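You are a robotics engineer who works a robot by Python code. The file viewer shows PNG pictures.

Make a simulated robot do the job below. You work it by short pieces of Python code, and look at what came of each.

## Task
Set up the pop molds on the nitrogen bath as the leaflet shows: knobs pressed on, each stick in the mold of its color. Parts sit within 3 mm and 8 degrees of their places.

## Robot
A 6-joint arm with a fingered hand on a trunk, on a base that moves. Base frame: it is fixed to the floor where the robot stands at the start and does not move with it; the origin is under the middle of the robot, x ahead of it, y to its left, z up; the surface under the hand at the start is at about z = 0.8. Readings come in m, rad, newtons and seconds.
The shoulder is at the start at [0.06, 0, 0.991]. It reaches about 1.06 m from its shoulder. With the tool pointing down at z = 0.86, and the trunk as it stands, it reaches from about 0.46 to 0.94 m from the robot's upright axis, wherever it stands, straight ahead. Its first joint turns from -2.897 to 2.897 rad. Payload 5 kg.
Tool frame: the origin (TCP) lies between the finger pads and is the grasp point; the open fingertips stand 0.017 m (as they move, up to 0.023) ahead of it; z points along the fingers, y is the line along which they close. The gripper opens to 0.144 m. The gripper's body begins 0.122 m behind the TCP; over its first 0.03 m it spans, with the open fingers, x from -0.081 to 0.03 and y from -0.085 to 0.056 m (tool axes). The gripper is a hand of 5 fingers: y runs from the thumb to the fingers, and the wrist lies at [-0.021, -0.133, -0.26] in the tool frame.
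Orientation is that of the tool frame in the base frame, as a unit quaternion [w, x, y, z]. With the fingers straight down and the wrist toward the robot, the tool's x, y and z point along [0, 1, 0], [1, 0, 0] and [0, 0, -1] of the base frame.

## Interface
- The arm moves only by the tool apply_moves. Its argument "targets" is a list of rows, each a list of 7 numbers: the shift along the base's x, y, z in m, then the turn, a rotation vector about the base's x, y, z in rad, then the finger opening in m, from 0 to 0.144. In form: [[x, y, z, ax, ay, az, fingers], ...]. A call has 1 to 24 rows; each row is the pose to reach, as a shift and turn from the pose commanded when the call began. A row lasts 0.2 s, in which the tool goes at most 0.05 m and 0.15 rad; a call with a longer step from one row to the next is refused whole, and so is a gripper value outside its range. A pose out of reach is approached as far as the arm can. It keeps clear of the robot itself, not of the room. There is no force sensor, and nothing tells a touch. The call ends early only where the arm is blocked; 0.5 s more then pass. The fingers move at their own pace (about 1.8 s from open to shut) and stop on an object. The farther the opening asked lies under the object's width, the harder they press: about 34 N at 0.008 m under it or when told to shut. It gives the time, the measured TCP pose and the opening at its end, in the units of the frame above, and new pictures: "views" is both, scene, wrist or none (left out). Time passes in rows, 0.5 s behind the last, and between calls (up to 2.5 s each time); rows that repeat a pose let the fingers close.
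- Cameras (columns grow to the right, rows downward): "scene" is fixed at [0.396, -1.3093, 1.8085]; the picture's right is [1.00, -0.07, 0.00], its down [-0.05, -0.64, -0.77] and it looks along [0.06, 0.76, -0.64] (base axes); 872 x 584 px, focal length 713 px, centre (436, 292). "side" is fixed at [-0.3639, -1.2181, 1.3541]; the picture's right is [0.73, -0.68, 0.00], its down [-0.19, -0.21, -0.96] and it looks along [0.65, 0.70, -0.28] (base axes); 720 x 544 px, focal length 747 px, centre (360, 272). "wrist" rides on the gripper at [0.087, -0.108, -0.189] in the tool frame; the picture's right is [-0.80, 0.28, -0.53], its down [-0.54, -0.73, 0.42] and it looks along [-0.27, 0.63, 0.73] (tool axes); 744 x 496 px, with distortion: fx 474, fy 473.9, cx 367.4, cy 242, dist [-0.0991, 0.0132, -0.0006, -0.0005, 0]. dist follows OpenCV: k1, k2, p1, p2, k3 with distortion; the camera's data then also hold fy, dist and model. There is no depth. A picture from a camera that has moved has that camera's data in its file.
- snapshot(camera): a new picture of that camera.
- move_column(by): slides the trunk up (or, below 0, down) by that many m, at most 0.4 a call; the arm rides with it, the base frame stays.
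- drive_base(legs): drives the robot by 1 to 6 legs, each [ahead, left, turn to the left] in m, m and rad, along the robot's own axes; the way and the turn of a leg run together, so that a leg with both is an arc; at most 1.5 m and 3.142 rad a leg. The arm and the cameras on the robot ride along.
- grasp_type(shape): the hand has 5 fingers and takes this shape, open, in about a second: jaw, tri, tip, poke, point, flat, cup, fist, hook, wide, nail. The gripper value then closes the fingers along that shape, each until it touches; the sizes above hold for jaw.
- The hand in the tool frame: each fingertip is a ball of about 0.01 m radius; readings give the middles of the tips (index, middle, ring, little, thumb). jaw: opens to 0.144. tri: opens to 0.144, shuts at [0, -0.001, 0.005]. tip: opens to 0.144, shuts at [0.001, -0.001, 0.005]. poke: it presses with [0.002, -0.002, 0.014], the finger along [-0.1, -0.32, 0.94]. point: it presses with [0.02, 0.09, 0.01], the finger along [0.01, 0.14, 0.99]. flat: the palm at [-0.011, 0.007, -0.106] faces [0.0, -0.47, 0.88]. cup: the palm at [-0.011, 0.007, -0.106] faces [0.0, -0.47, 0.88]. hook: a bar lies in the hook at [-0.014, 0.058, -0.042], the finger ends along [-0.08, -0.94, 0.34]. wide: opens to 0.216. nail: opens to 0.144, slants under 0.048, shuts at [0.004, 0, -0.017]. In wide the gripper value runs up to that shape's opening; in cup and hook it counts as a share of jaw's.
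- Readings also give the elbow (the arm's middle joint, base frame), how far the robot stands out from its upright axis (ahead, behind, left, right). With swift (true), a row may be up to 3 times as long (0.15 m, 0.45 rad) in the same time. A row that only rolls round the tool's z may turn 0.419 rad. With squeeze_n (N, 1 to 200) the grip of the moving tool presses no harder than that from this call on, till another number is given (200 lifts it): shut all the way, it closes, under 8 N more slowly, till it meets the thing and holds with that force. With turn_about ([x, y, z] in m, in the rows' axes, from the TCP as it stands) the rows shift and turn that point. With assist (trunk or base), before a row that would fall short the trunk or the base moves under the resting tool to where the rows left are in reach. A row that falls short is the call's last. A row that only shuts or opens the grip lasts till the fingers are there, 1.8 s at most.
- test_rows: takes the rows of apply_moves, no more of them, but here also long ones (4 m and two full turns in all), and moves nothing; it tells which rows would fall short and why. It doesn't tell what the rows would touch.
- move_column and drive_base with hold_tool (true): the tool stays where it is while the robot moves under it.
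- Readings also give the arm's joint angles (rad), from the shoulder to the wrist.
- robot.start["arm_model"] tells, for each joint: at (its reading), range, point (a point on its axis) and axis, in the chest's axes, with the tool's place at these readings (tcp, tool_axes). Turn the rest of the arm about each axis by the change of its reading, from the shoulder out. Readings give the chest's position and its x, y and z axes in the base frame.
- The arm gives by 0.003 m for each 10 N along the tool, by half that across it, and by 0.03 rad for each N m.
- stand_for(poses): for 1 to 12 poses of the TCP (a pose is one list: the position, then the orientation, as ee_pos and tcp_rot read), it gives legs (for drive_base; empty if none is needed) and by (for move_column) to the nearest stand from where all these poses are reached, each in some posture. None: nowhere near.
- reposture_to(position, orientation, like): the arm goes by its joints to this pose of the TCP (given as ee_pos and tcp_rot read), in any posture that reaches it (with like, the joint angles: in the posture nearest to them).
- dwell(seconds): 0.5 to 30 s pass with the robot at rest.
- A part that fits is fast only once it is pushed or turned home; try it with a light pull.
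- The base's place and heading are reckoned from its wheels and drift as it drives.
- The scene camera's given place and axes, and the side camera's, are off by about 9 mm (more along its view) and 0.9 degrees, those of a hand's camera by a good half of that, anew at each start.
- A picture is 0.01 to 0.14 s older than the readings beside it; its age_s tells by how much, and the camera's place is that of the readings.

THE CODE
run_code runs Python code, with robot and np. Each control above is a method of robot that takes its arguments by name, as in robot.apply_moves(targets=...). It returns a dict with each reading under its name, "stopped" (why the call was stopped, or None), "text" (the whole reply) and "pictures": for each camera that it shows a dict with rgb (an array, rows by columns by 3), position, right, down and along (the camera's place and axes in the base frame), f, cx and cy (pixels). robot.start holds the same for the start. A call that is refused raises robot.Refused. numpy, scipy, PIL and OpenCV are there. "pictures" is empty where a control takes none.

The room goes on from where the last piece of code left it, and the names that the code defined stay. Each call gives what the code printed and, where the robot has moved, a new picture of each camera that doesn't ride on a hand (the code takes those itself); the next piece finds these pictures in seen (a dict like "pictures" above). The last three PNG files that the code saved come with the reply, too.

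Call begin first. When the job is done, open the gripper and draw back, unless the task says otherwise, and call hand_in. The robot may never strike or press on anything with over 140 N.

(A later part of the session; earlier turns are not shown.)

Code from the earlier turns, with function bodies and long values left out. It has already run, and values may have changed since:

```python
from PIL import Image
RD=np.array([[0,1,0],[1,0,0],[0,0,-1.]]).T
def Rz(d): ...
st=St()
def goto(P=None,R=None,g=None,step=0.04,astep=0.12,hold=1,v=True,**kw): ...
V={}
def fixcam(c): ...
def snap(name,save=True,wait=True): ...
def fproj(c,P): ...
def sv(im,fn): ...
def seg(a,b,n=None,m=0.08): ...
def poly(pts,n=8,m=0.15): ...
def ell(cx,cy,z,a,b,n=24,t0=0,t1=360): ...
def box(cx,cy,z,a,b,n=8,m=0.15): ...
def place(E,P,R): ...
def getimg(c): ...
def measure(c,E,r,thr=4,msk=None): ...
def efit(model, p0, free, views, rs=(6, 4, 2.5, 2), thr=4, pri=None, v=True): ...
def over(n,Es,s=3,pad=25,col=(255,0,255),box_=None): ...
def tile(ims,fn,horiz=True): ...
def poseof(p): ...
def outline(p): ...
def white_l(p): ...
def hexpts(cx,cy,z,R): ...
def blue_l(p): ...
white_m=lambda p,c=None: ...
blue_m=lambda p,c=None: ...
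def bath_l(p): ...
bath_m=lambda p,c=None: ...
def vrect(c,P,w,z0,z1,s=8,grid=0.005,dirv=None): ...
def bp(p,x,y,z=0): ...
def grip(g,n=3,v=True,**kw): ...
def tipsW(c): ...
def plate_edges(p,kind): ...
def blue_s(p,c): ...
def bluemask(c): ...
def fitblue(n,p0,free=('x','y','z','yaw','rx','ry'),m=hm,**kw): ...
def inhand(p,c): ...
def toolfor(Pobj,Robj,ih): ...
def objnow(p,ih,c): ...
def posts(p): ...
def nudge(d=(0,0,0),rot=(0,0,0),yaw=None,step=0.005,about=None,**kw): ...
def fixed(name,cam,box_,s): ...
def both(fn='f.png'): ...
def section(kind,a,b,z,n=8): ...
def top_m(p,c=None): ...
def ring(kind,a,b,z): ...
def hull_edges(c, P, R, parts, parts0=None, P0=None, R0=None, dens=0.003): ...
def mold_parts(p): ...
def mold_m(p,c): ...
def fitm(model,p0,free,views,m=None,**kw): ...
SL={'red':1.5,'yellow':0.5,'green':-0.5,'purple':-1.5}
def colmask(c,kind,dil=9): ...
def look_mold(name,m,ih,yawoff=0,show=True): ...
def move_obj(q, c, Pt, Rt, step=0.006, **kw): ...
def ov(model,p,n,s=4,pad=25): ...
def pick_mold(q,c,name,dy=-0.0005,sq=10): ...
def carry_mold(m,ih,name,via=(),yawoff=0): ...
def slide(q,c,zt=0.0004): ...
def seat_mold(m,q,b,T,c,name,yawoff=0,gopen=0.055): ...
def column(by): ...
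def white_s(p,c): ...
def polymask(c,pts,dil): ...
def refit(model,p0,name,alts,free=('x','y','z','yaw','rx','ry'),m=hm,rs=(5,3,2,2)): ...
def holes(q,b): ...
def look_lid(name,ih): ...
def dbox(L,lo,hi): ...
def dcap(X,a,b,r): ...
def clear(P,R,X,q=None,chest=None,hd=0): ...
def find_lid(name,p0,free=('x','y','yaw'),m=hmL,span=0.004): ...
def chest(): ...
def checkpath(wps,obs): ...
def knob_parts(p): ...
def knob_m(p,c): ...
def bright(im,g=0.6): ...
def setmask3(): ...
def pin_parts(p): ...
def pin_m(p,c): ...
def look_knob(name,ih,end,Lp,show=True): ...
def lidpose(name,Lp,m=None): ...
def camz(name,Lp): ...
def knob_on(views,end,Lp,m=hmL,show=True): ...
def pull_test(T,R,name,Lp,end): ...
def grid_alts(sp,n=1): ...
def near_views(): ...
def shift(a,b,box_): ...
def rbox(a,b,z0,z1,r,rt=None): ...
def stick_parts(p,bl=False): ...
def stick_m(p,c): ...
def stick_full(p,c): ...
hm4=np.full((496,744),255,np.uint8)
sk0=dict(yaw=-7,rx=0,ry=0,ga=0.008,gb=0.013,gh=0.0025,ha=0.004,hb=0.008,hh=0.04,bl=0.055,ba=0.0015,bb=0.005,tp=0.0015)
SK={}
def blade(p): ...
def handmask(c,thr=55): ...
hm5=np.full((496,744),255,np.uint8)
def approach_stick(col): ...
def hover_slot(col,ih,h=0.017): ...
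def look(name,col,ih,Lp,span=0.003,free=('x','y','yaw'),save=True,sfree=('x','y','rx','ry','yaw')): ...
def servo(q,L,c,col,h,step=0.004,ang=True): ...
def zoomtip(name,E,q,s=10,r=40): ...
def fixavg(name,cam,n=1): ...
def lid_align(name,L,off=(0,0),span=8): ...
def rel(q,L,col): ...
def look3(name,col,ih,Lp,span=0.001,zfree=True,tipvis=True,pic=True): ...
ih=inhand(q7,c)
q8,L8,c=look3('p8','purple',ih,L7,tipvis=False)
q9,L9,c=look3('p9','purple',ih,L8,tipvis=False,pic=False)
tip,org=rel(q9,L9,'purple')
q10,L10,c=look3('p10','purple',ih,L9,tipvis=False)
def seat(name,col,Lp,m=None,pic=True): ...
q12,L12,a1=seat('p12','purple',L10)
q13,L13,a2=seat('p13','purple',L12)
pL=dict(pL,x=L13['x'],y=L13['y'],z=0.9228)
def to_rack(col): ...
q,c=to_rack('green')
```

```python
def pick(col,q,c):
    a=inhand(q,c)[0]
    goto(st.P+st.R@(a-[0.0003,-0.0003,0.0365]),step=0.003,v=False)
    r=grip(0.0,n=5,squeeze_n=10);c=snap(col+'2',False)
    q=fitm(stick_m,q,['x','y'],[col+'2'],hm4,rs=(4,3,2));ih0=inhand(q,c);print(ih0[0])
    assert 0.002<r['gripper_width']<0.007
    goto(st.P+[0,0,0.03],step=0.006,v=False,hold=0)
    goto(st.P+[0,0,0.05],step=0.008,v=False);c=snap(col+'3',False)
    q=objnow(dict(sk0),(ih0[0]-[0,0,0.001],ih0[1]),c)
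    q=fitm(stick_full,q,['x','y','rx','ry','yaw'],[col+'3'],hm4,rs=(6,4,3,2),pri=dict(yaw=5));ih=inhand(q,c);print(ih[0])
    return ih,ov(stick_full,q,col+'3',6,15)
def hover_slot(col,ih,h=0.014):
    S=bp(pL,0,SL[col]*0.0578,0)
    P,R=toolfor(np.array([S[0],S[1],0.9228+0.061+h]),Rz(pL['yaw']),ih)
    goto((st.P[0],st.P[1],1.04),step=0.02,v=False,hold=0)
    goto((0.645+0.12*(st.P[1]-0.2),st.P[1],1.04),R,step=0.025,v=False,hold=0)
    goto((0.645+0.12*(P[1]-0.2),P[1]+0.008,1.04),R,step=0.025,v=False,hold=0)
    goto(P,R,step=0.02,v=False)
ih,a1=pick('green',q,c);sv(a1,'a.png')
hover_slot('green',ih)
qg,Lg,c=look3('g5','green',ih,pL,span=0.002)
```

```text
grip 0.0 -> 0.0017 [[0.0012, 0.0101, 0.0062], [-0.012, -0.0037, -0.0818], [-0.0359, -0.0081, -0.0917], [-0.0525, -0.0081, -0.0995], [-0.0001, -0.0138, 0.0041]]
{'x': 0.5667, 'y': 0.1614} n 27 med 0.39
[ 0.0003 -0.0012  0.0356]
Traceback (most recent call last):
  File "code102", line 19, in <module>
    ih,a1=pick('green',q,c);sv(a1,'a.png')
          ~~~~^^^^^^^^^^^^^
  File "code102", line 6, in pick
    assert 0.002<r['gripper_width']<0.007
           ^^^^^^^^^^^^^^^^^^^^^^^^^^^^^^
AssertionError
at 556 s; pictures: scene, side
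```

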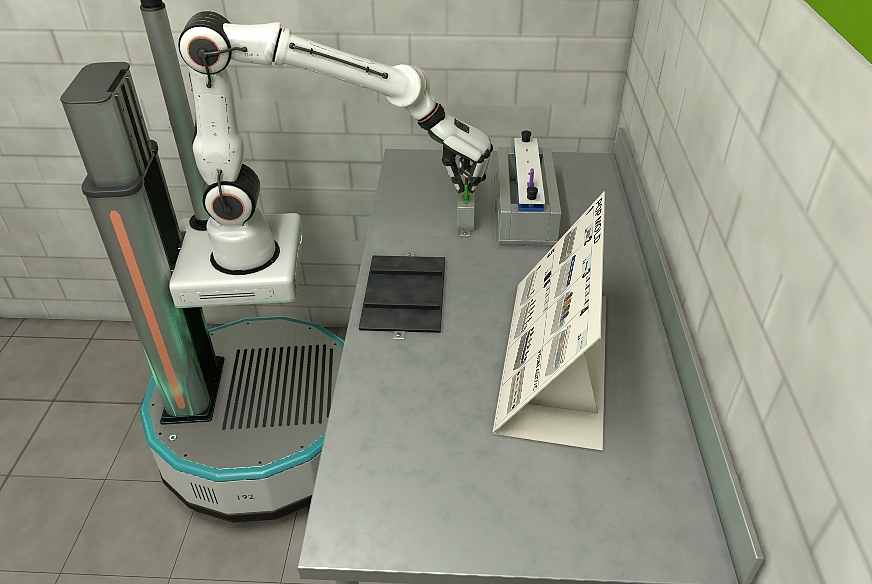

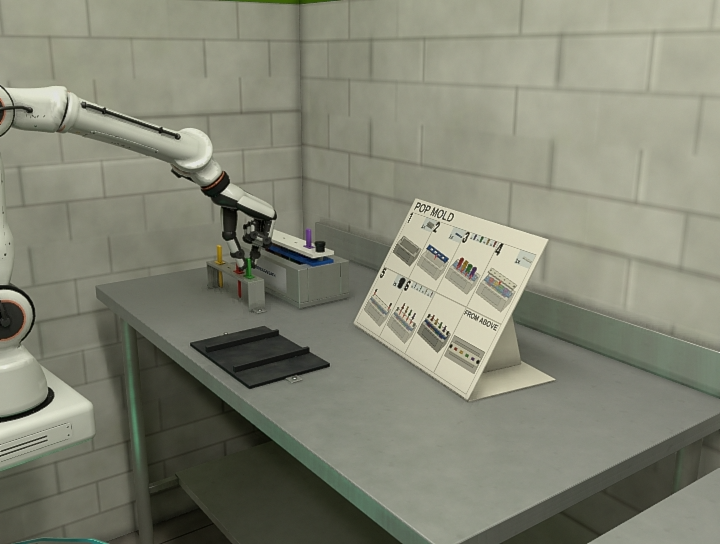

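```python
def lift(col,q):
    c=snap(col+'2',False);t=np.array(st.last['fingertips']);print('gap',t[0,1]-t[4,1],st.last['gripper_width'])
    assert t[0,1]-t[4,1]>0.0222
    q=fitm(stick_m,q,['x','y'],[col+'2'],hm4,rs=(4,3,2));ih0=inhand(q,c);print(ih0[0]);a0=ov(stick_m,q,col+'2',6,15)
    goto(st.P+[0,0,0.03],step=0.006,v=False,hold=0)
    goto(st.P+[0,0,0.05],step=0.008,v=False);c=snap(col+'3',False)
    q=objnow(dict(sk0),(ih0[0]-[0,0,0.001],ih0[1]),c)
    q=fitm(stick_full,q,['x','y','rx','ry','yaw'],[col+'3'],hm4,rs=(6,4,3,2),pri=dict(yaw=5));ih=inhand(q,c);print(ih[0])
    tile([a0,ov(stick_full,q,col+'3',6,15)],'a.png');return ih
def close_on(col,q,c):
    a=inhand(q,c)[0]
    goto(st.P+st.R@(a-[0.0003,-0.0003,0.0365]),step=0.003,v=False)
    grip(0.0,n=5,squeeze_n=10)
ih=lift('green',q)
```

```text
gap 0.023899999999999998 0.0017
{'x': 0.5665, 'y': 0.1615} n 27 med 0.37
[ 0.0004 -0.0014  0.0356]
{'x': 0.5644, 'y': 0.1617, 'rx': 0.3446, 'ry': 2.9522, 'yaw': -4.4757} n 82 med 0.07
[ 0.0006 -0.0033  0.0346]
at 562 s; pictures: scene, side, a.png
```

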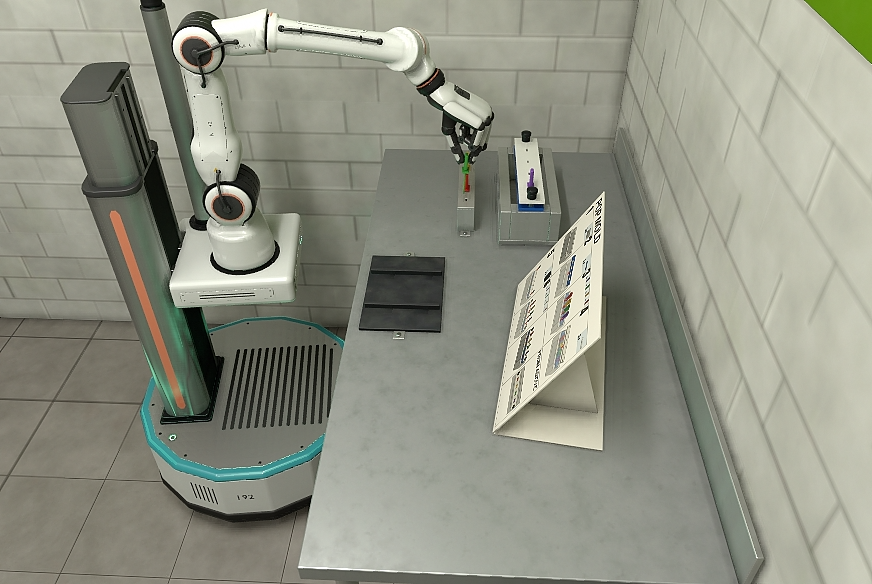

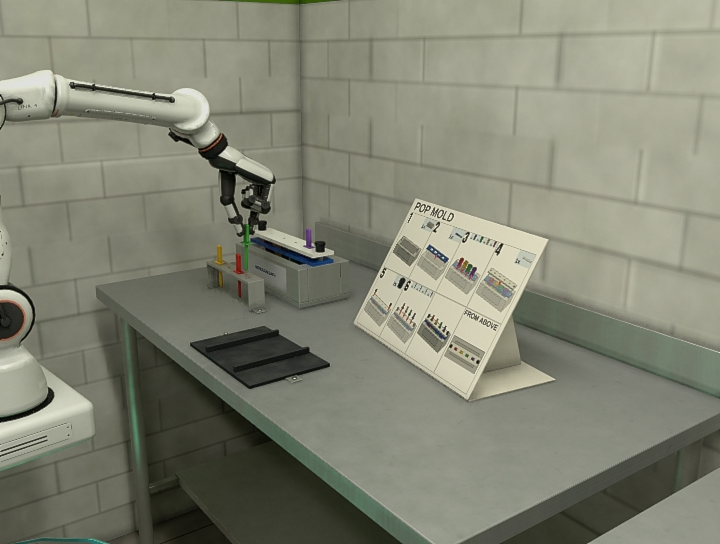

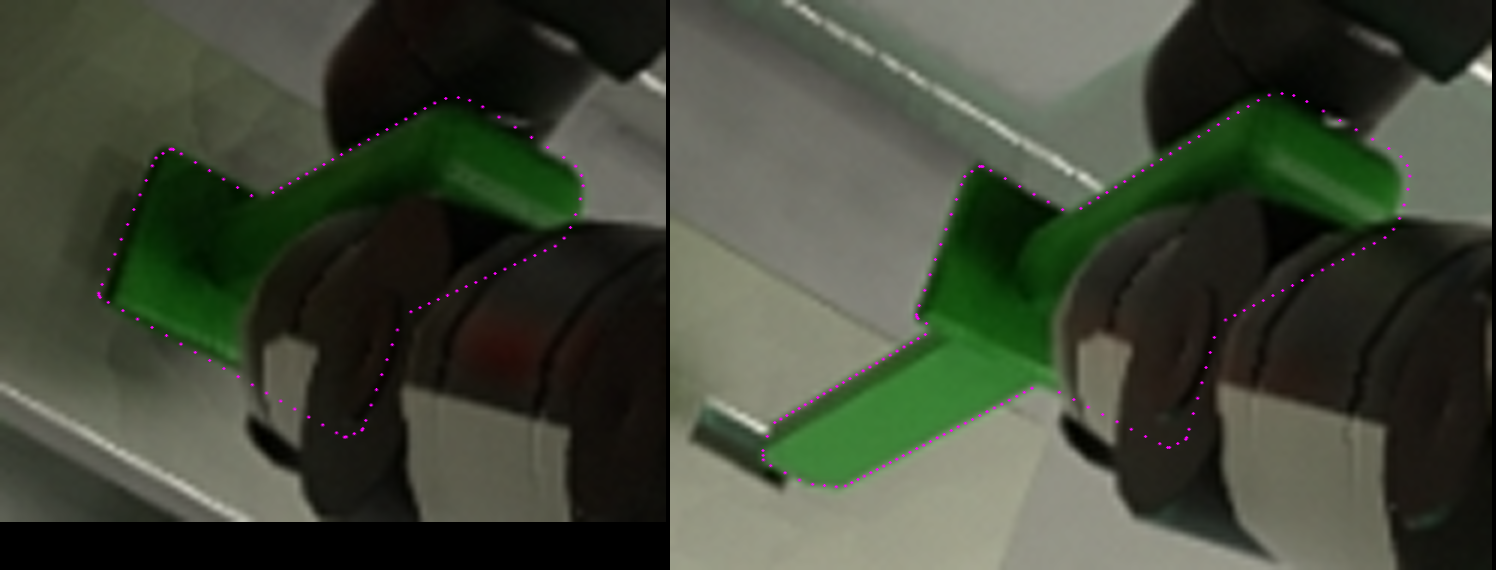

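```python
hover_slot('green',ih)
qg,Lg,c=look3('g5','green',ih,pL,span=0.002)
```

```text
score 113 {'x': 0.7248, 'y': 0.2106, 'yaw': -6.8406}
sc 123 212 4.31 2.96
sd 131 212 -0.67 4.28
tip [ 0.1  1.9 13.9] guard [-0.8  2.2 74.9] ang [ 1.2 -0.3 -0.8]
inhand [ 0.9 -3.3 34.1] lid [0.7248, 0.2106, 0.9229, -6.8623, 0.0068, -0.1544]
at 567 s; pictures: scene, side, b.png
```

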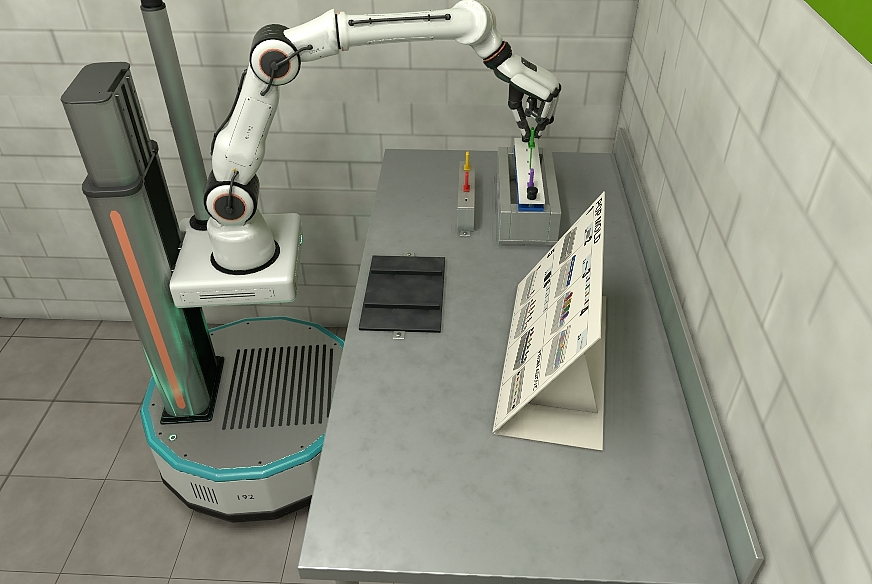

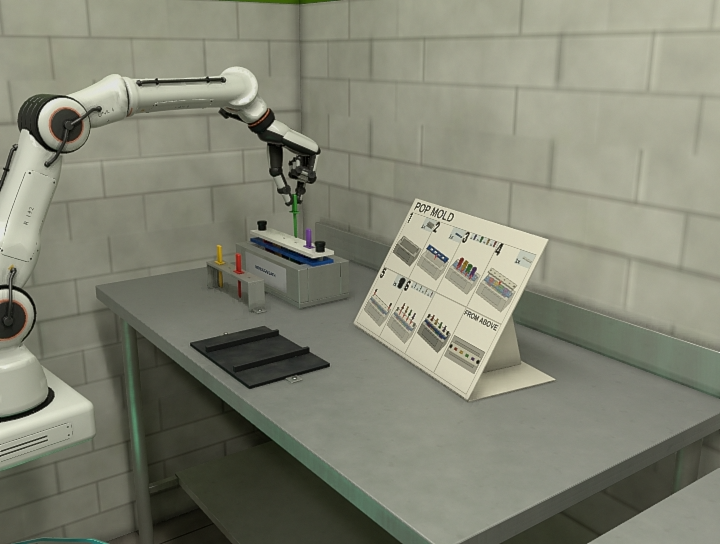

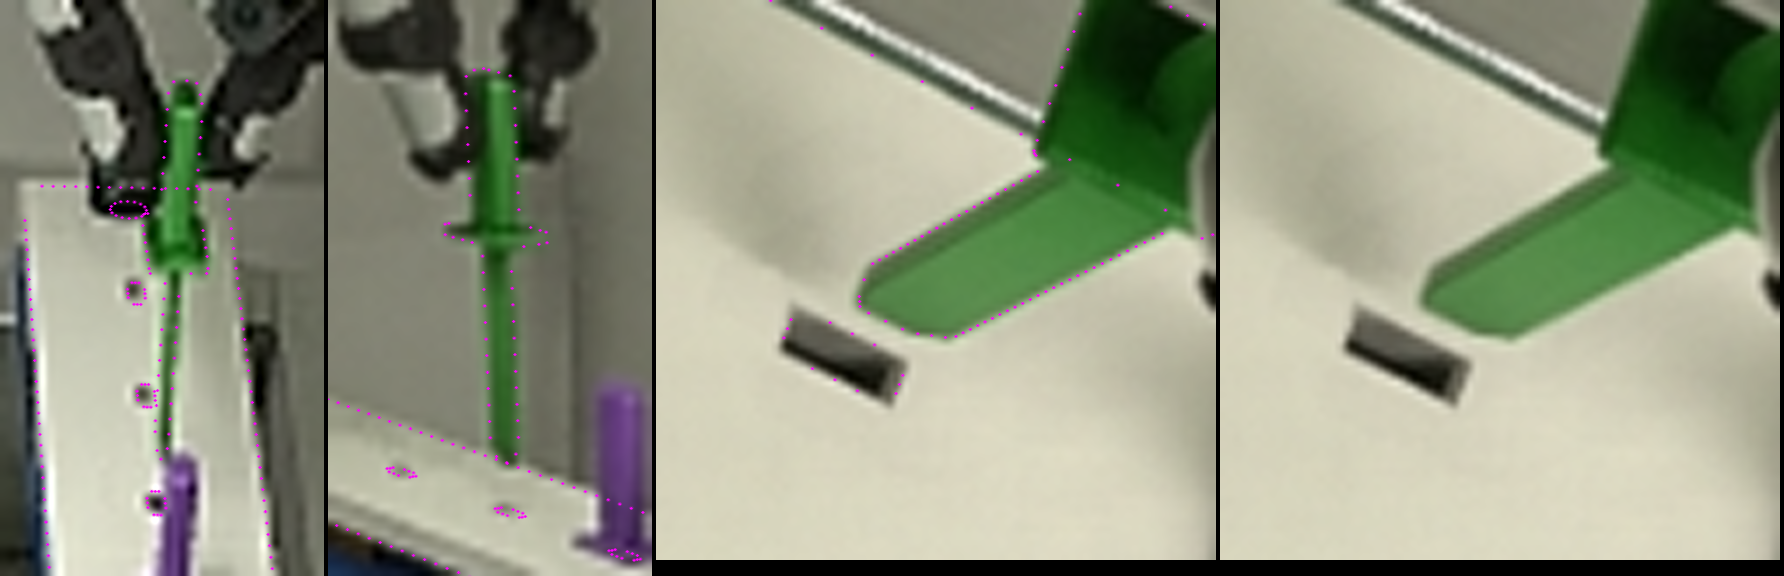

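```python
def enter(col,q,L,c):
    ih=inhand(q,c);servo(q,L,c,col,0.0035)
    q,L,c=look3(col+'6',col,ih,L,pic=False);tip,org=rel(q,L,col);ih=inhand(q,c)
    if abs(tip[0])>0.0012 or abs(tip[1])>0.0015:
        nudge((-tip[0],-tip[1],0.003-tip[2]),step=0.002,v=False)
        q,L,c=look3(col+'6',col,ih,L,pic=False);tip,org=rel(q,L,col);ih=inhand(q,c)
    nudge((-tip[0],-tip[1],0.002-tip[2]),step=0.002,v=False)
    nudge((0,0,-0.008),step=0.002,v=False)
    return look3(col+'7',col,ih,L,tipvis=False)
qg,Lg,c=enter('green',qg,Lg,c)
```

```text
score 113 {'x': 0.7242, 'y': 0.2107, 'yaw': -6.9351}
sc 115 212 4.65 3.3
sd 133 212 -0.27 4.47
tip [ 2.5 -1.   3.5] guard [ 2.3 -1.4 64.5] ang [-1.5  0.4 -0.2]
inhand [ 0.8 -3.4 34.5] lid [0.724, 0.2109, 0.9235, -6.9032, 0.0345, -0.1996]
tip [ 2.5 -1.   3.5] guard [ 2.3 -1.4 64.5] ang [-1.5  0.4 -0.2]
score 105 {'x': 0.7247, 'y': 0.2103, 'yaw': -6.9148}
sc 115 212 4.29 2.95
sd 124 212 -0.79 4.23
tip [-1.   0.3  3. ] guard [-0.7 -0.2 64. ] ang [-0.8  0.5  0.3]
inhand [ 0.9 -3.5 33.9] lid [0.7249, 0.2102, 0.9229, -6.9352, 0.0294, -0.2001]
tip [-1.   0.3  3. ] guard [-0.7 -0.2 64. ] ang [-0.8  0.5  0.3]
score 100 {'x': 0.7247, 'y': 0.2103, 'yaw': -6.8888}
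sc 119 212 4.48 3.29
sd 129 212 -0.48 4.56
tip [ 0.4  0.1 -5. ] guard [ 0.  -0.4 56. ] ang [-0.8  0.4 -0.3]
inhand [ 1.3 -3.8 33.8] lid [0.7244, 0.2104, 0.9237, -6.9005, -0.0561, -0.2435]
at 573 s; pictures: scene, side, b.png
```

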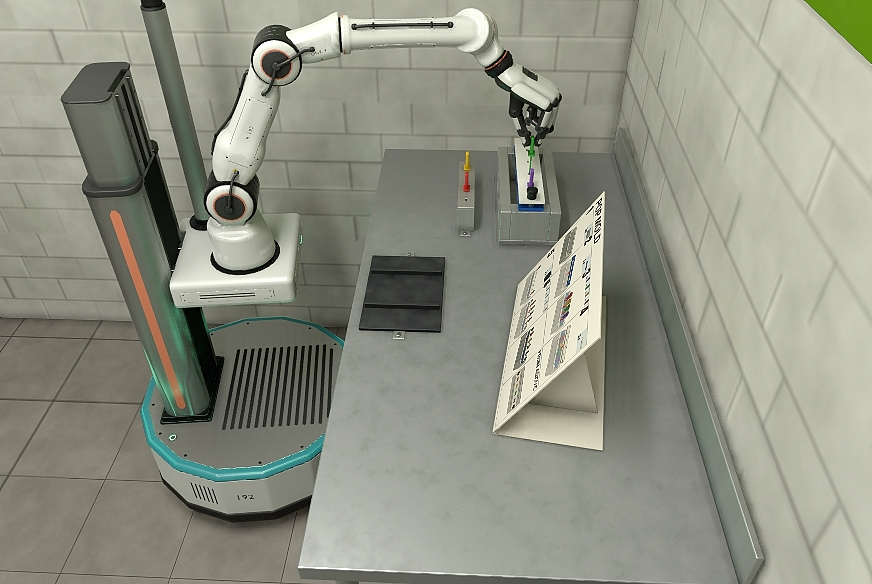

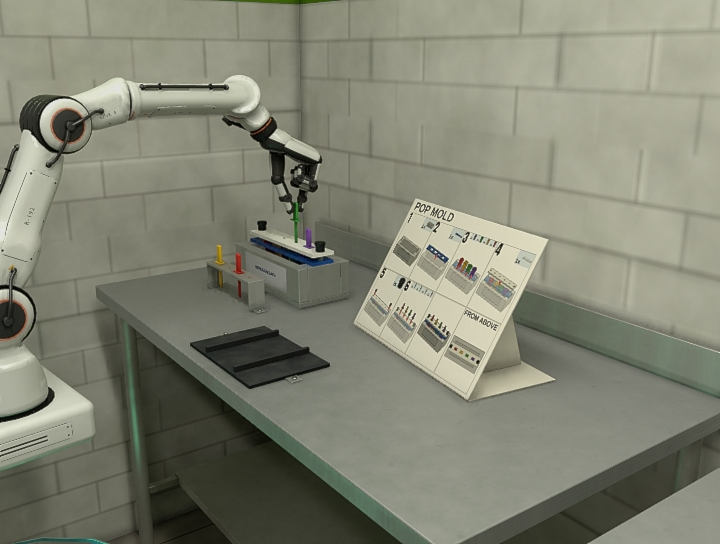

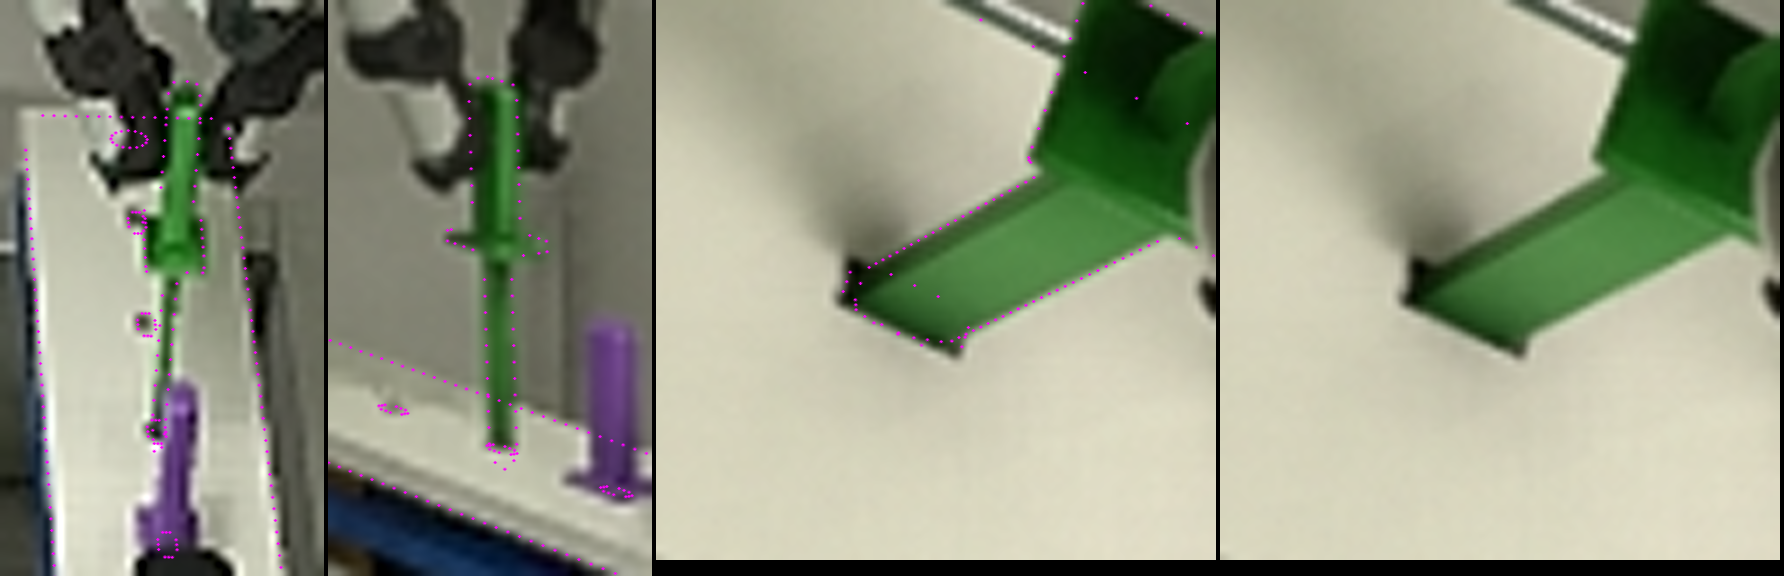

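```python
def finish(col,q,L,c):
    ih=inhand(q,c)
    nudge((0,0,-0.03),step=0.004,v=False)
    q,L,c=look3(col+'8',col,ih,L,tipvis=False,pic=False);tip,org=rel(q,L,col)
    assert abs(inhand(q,c)[0][2]-ih[0][2])<0.0025 and abs(org[0])<0.002 and abs(org[1])<0.002
    nudge((-org[0]*0.7,-org[1]*0.7,-(org[2]-0.005)),step=0.004,v=False)
    c=snap(col+'9',False);qn=objnow(q,ih,c);h=qn['z']-0.9228;print('guard over lid',h)
    nudge((0,0,-np.clip(h-0.0005,0,0.007)),step=0.0015,v=False)
    grip(0.028,n=4,v=False);c=snap(col+'a',False)
    q,L,a1=seat(col+'a',col,dict(pL))
    goto(st.P+[0,0,0.035],step=0.008,v=False);c=snap(col+'b',False)
    q,L,a2=seat(col+'b',col,L);tile([a1,a2],'b.png');return q,L
qg,Lg=finish('green',qg,Lg,c)
```

```text
score 97 {'x': 0.7249, 'y': 0.2099, 'yaw': -6.8483}
sc 95 212 4.21 2.97
sd 111 212 -0.93 4.37
tip [  0.9  -0.  -35.8] guard [-0.3 -0.9 25.2] ang [-0.4  0.9 -1.1]
inhand [ 1.8 -3.6 33.7] lid [0.7251, 0.2099, 0.9231, -6.8664, -0.0456, -0.2305]
tip [  0.9  -0.  -35.8] guard [-0.3 -0.9 25.2] ang [-0.4  0.9 -1.1]
guard over lid 0.00391142666179789
score 111 {'x': 0.725, 'y': 0.2101, 'yaw': -6.8536}
tip [ -0.5  -0.4 -61. ] guard [-0.4 -0.3  0. ] ang [-0.3 -0.1  0.1]
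tip [ -0.1  -0.9 -60.1] guard [-0.6 -0.1  0.9] ang [ 0.4 -0.7 -0.4]
score 106 {'x': 0.7242, 'y': 0.2106, 'yaw': -6.8749}
tip [ -0.7  -0.2 -61. ] guard [-0.5 -0.1  0. ] ang [-0.6 -0.1  0.1]
tip [ -0.5  -0.6 -60.9] guard [-0.5 -0.2  0.1] ang [-0.6 -0.3 -0. ]
at 585 s; pictures: scene, side, b.png
```

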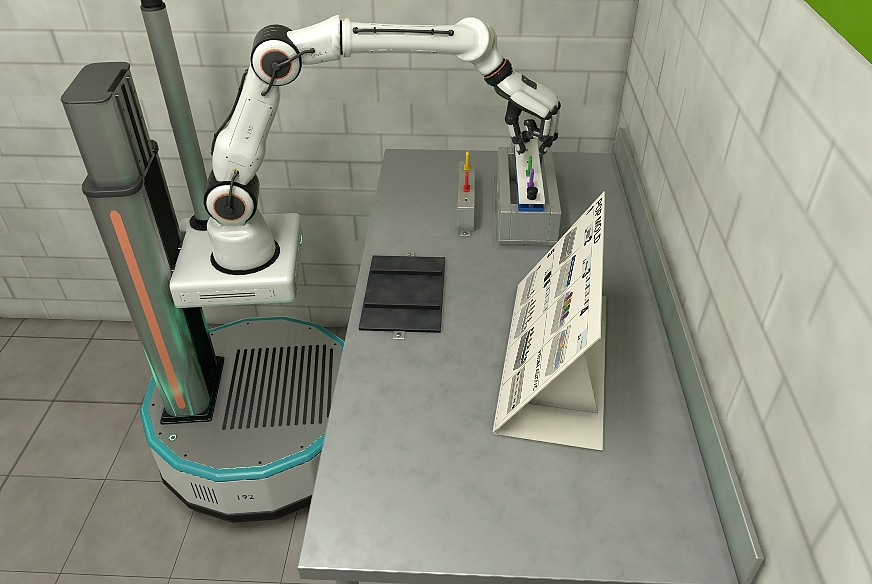

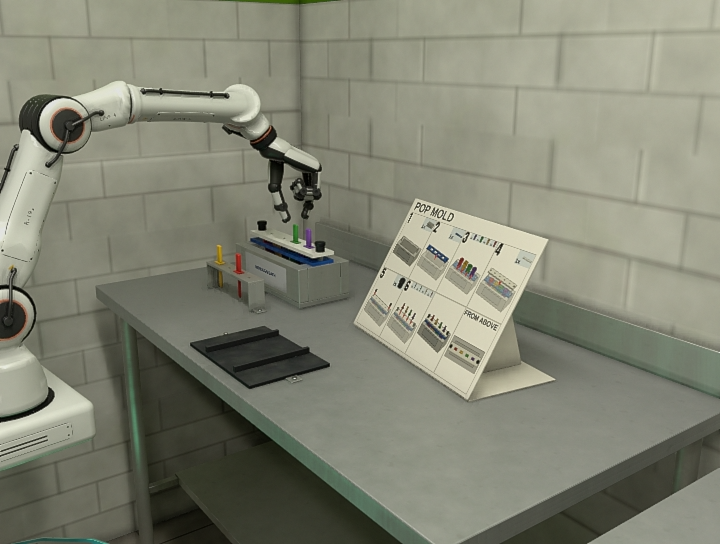

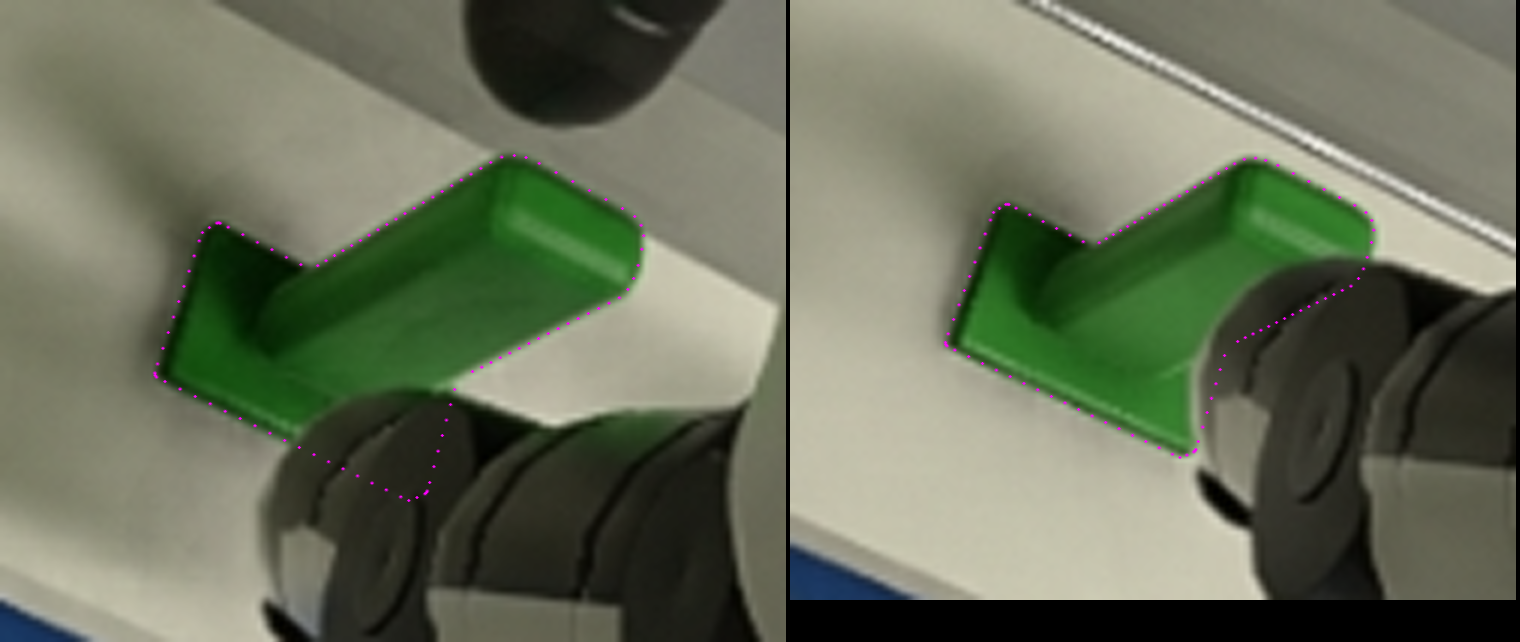

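```python
q,c=to_rack('yellow')
```

```text
{'x': 0.5857, 'y': 0.3104} n 72 med 0.32
{'x': 0.5854, 'y': 0.3099} n 67 med 0.24
[ 0.0013 -0.0018  0.0376] [0.0001, 0.024, 0.0061] [-0.0002, -0.0261, 0.0054]
at 593 s; pictures: scene, side, a.png
```

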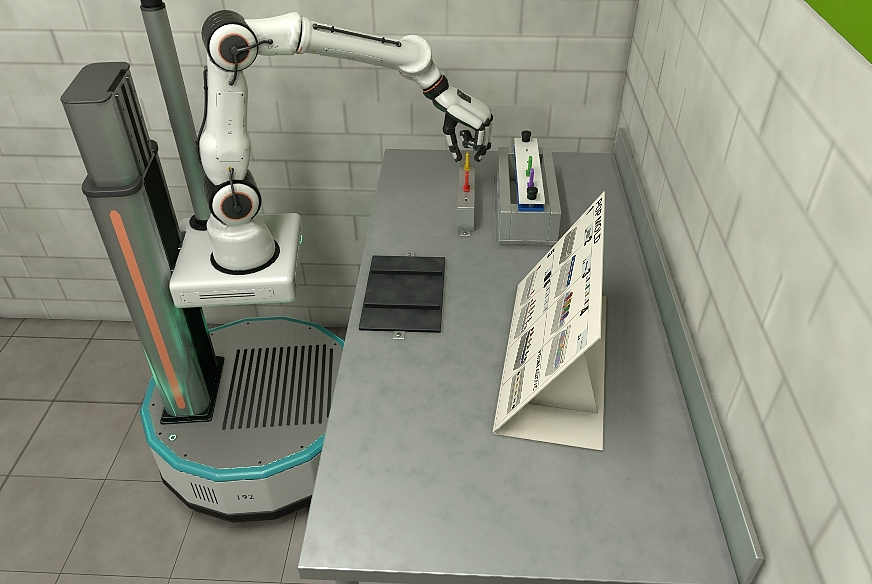

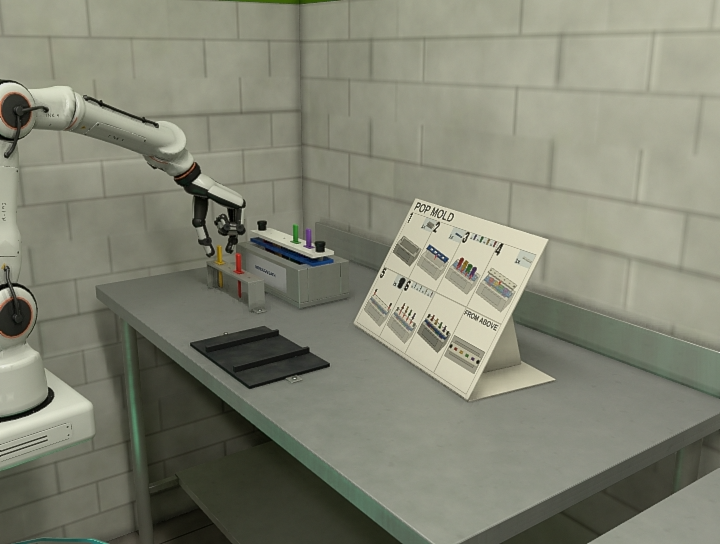

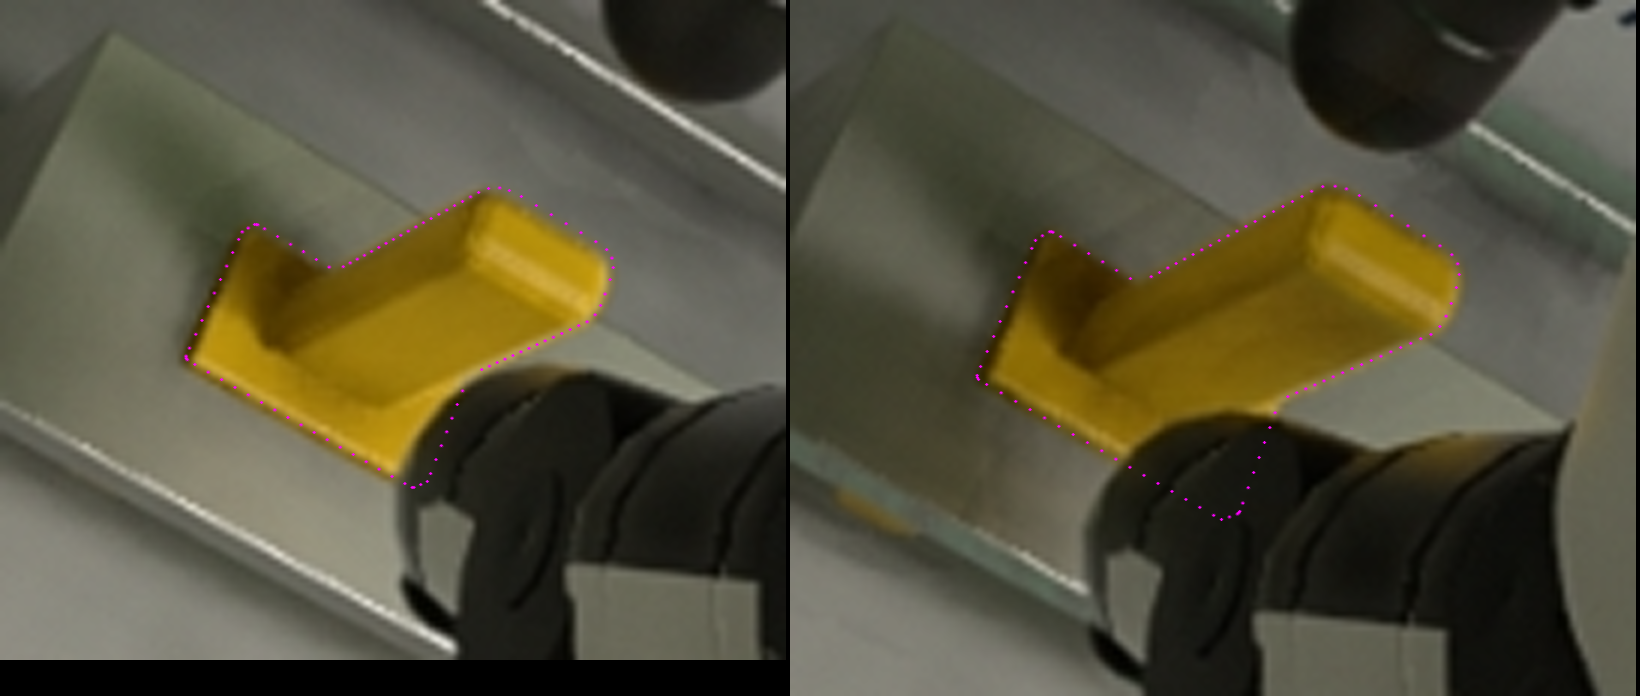

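```python
close_on('yellow',q,c);ih=lift('yellow',q)
assert abs(ih[0][1])<0.006 and abs(ih[0][0])<0.004
hover_slot('yellow',ih)
qy,Ly,c=look3('y5','yellow',ih,pL,span=0.002)
```

```text
grip 0.0 -> 0.0036 [[0.0021, 0.0121, 0.0063], [-0.0126, -0.0031, -0.083], [-0.0349, -0.0069, -0.0913], [-0.0516, -0.0088, -0.1003], [0.0002, -0.0115, 0.0044]]
gap 0.0236 0.0036
{'x': 0.5852, 'y': 0.3089} n 25 med 0.51
[-0.0008  0.0002  0.036 ]
{'x': 0.5845, 'y': 0.3098, 'rx': 1.426, 'ry': 3.1505, 'yaw': -4.782} n 80 med 0.2
[-0.     -0.0003  0.035 ]
score 91 {'x': 0.7253, 'y': 0.2108, 'yaw': -6.9282}
sc 122 212 4.13 2.79
sd 100 212 -0.72 4.5
tip [-0.5  1.1 14.8] guard [-0.9  2.6 75.8] ang [ 0.4 -1.4 -0.4]
inhand [ 0.6 -1.4 33.7] lid [0.7253, 0.2107, 0.9228, -6.6406, 0.892, -0.0723]
at 608 s; pictures: scene, side, a.png, b.png
```

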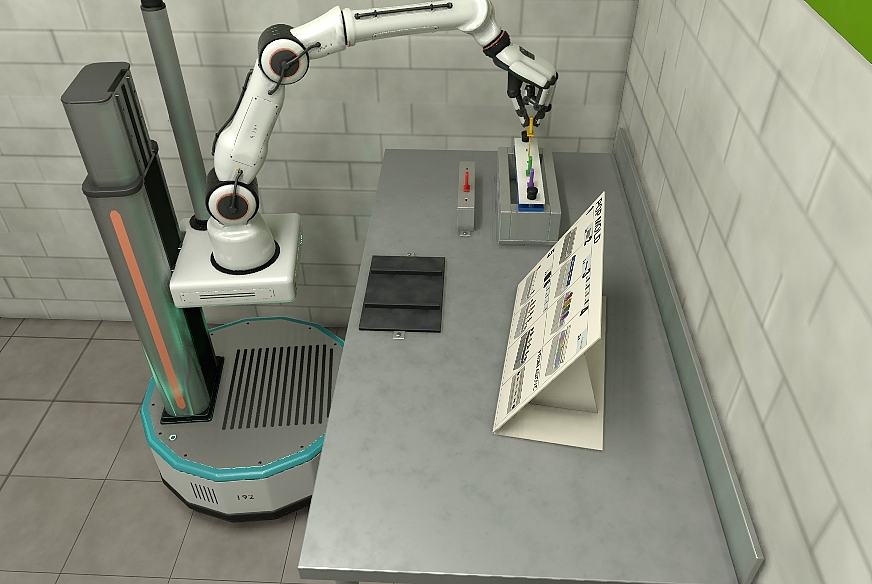

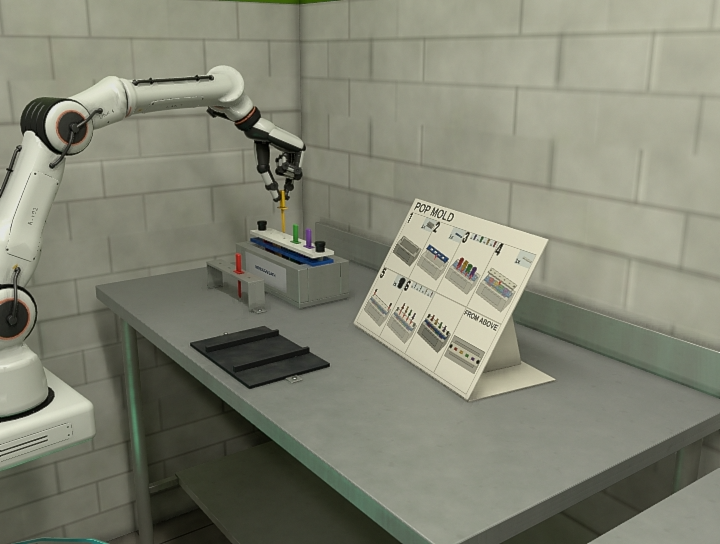

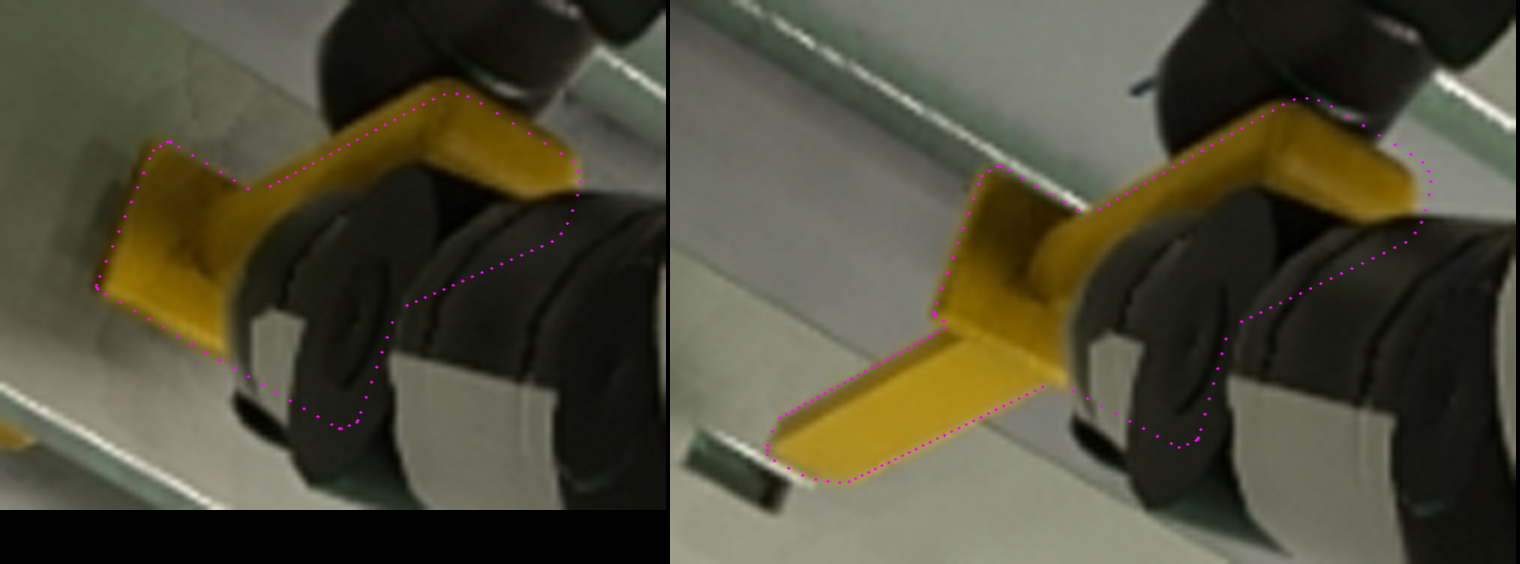

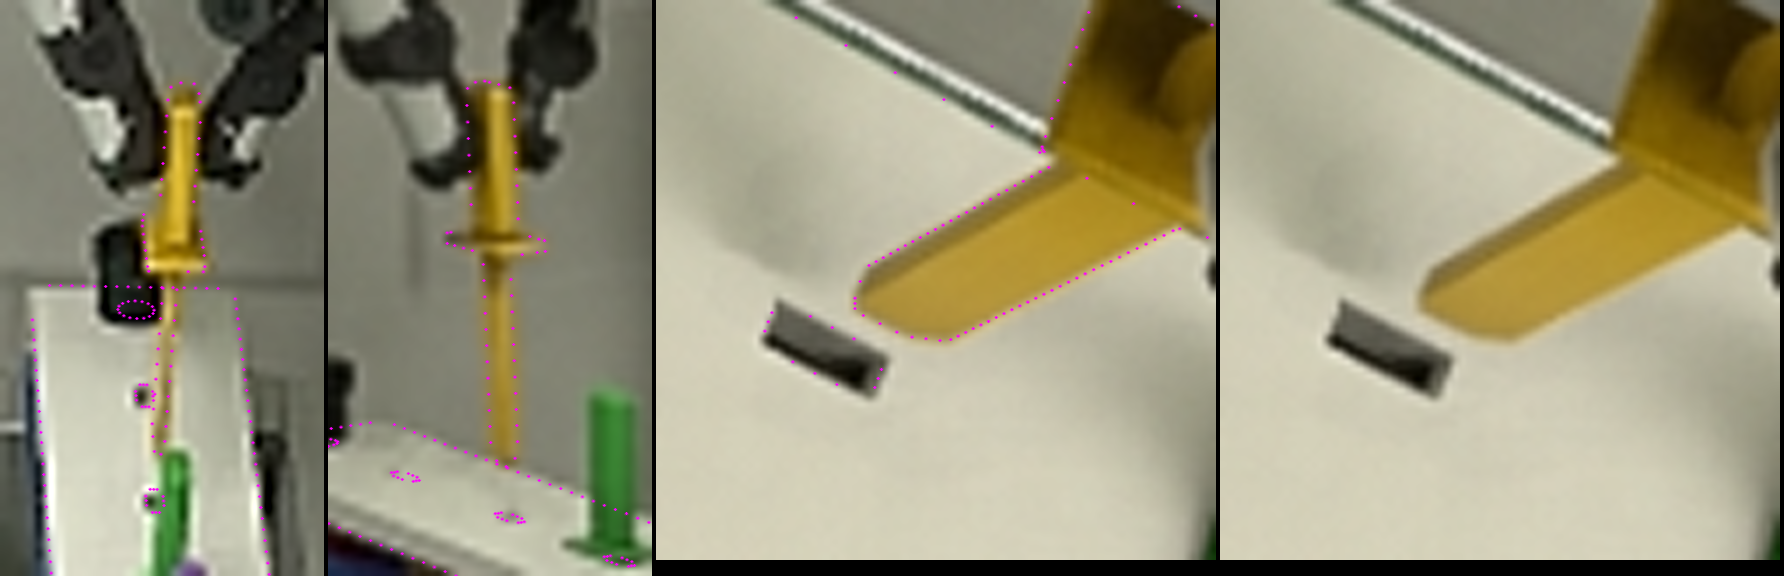

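```python
_l3=look3
def look3(name,col,ih,Lp,**kw):
    return _l3(name,col,ih,dict(Lp,rx=0.05,ry=-0.15,z=0.9228),**kw)
qy,Ly,c=enter('yellow',qy,dict(Ly,yaw=-6.9),c)
```

```text
score 92 {'x': 0.7251, 'y': 0.2098, 'yaw': -6.8599}
sc 126 212 4.17 2.95
sd 116 212 -0.98 4.34
tip [ 1.5 -0.5  3.6] guard [ 1.3 -0.2 64.6] ang [-0.4 -0.3 -0.2]
inhand [ 0.7 -1.6 33.3] lid [0.725, 0.2099, 0.9232, -6.8596, 0.021, -0.0883]
tip [ 1.5 -0.5  3.6] guard [ 1.3 -0.2 64.6] ang [-0.4 -0.3 -0.2]
score 90 {'x': 0.7247, 'y': 0.2105, 'yaw': -6.7994}
sc 121 212 4.36 2.97
sd 121 212 -0.65 4.2
tip [0.4 0.2 3.6] guard [-0.   0.9 64.6] ang [ 0.2 -0.7 -0.4]
inhand [ 1.1 -1.9 32.2] lid [0.7248, 0.2105, 0.9227, -6.8149, 0.0169, -0.0961]
tip [0.4 0.2 3.6] guard [-0.   0.9 64.6] ang [ 0.2 -0.7 -0.4]
score 77 {'x': 0.7258, 'y': 0.2112, 'yaw': -6.8372}
sc 117 212 4.0 3.0
sd 124 212 -1.0 4.31
tip [ 0.1  0.3 -6.9] guard [-1.   1.3 54.1] ang [-0.8 -0.9 -1. ]
inhand [ 1.1 -1.9 33.5] lid [0.7257, 0.2112, 0.9229, -6.7978, 0.1574, -0.1269]
at 614 s; pictures: scene, side, b.png
```

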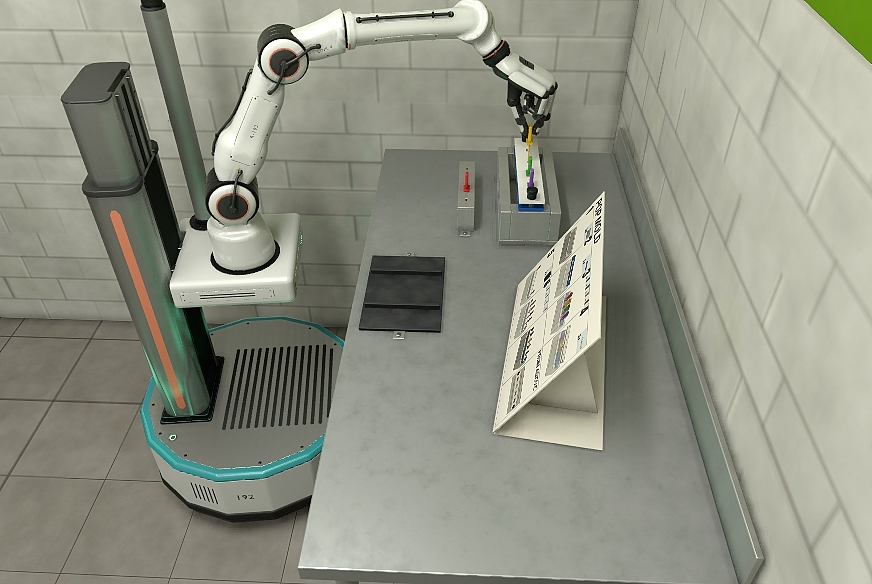

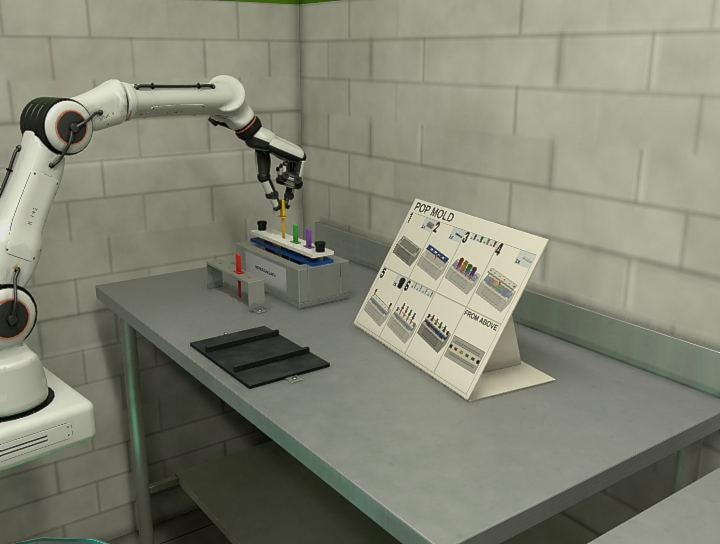

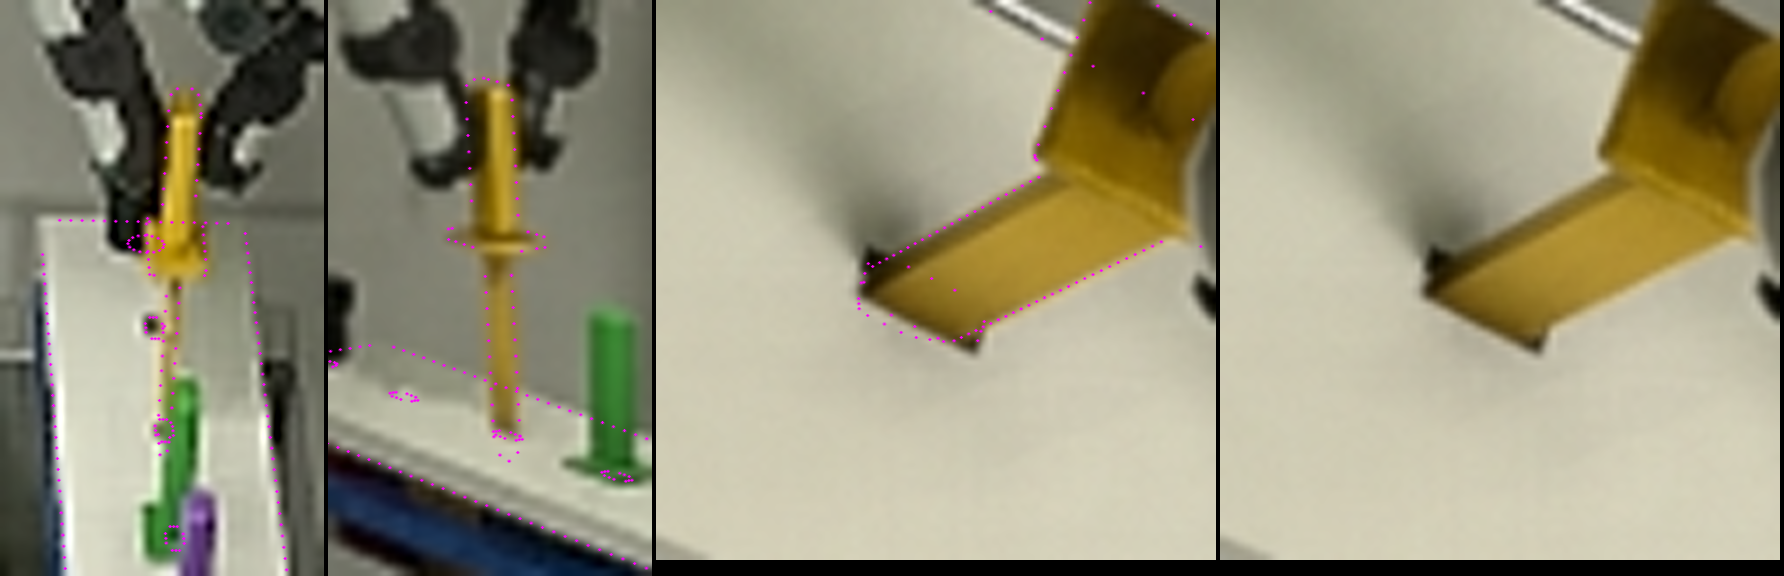

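```python
nudge((0.0005,-0.0006,0),v=False)
qy,Ly=finish('yellow',qy,Ly,c)
```

```text
score 76 {'x': 0.7248, 'y': 0.211, 'yaw': -6.8965}
sc 112 212 4.32 2.66
sd 100 212 -0.14 4.61
tip [ -4.2  -5.8 -34.8] guard [-2.5 -0.2 25.9] ang [-2.4 -5.3  1.4]
inhand [ 1.7 -2.3 31.7] lid [0.7246, 0.2109, 0.9232, -6.6585, 0.6009, -0.1596]
tip [ -4.2  -5.8 -34.8] guard [-2.5 -0.2 25.9] ang [-2.4 -5.3  1.4]
Traceback (most recent call last):
  File "code110", line 2, in <module>
    qy,Ly=finish('yellow',qy,Ly,c)
          ~~~~~~^^^^^^^^^^^^^^^^^^
  File "code106", line 5, in finish
    assert abs(inhand(q,c)[0][2]-ih[0][2])<0.0025 and abs(org[0])<0.002 and abs(org[1])<0.002
           ^^^^^^^^^^^^^^^^^^^^^^^^^^^^^^^^^^^^^^^^^^^^^^^^^^^^^^^^^^^^^^^^^^^^^^^^^^^^^^^^^^
AssertionError
at 617 s; pictures: scene, side
```

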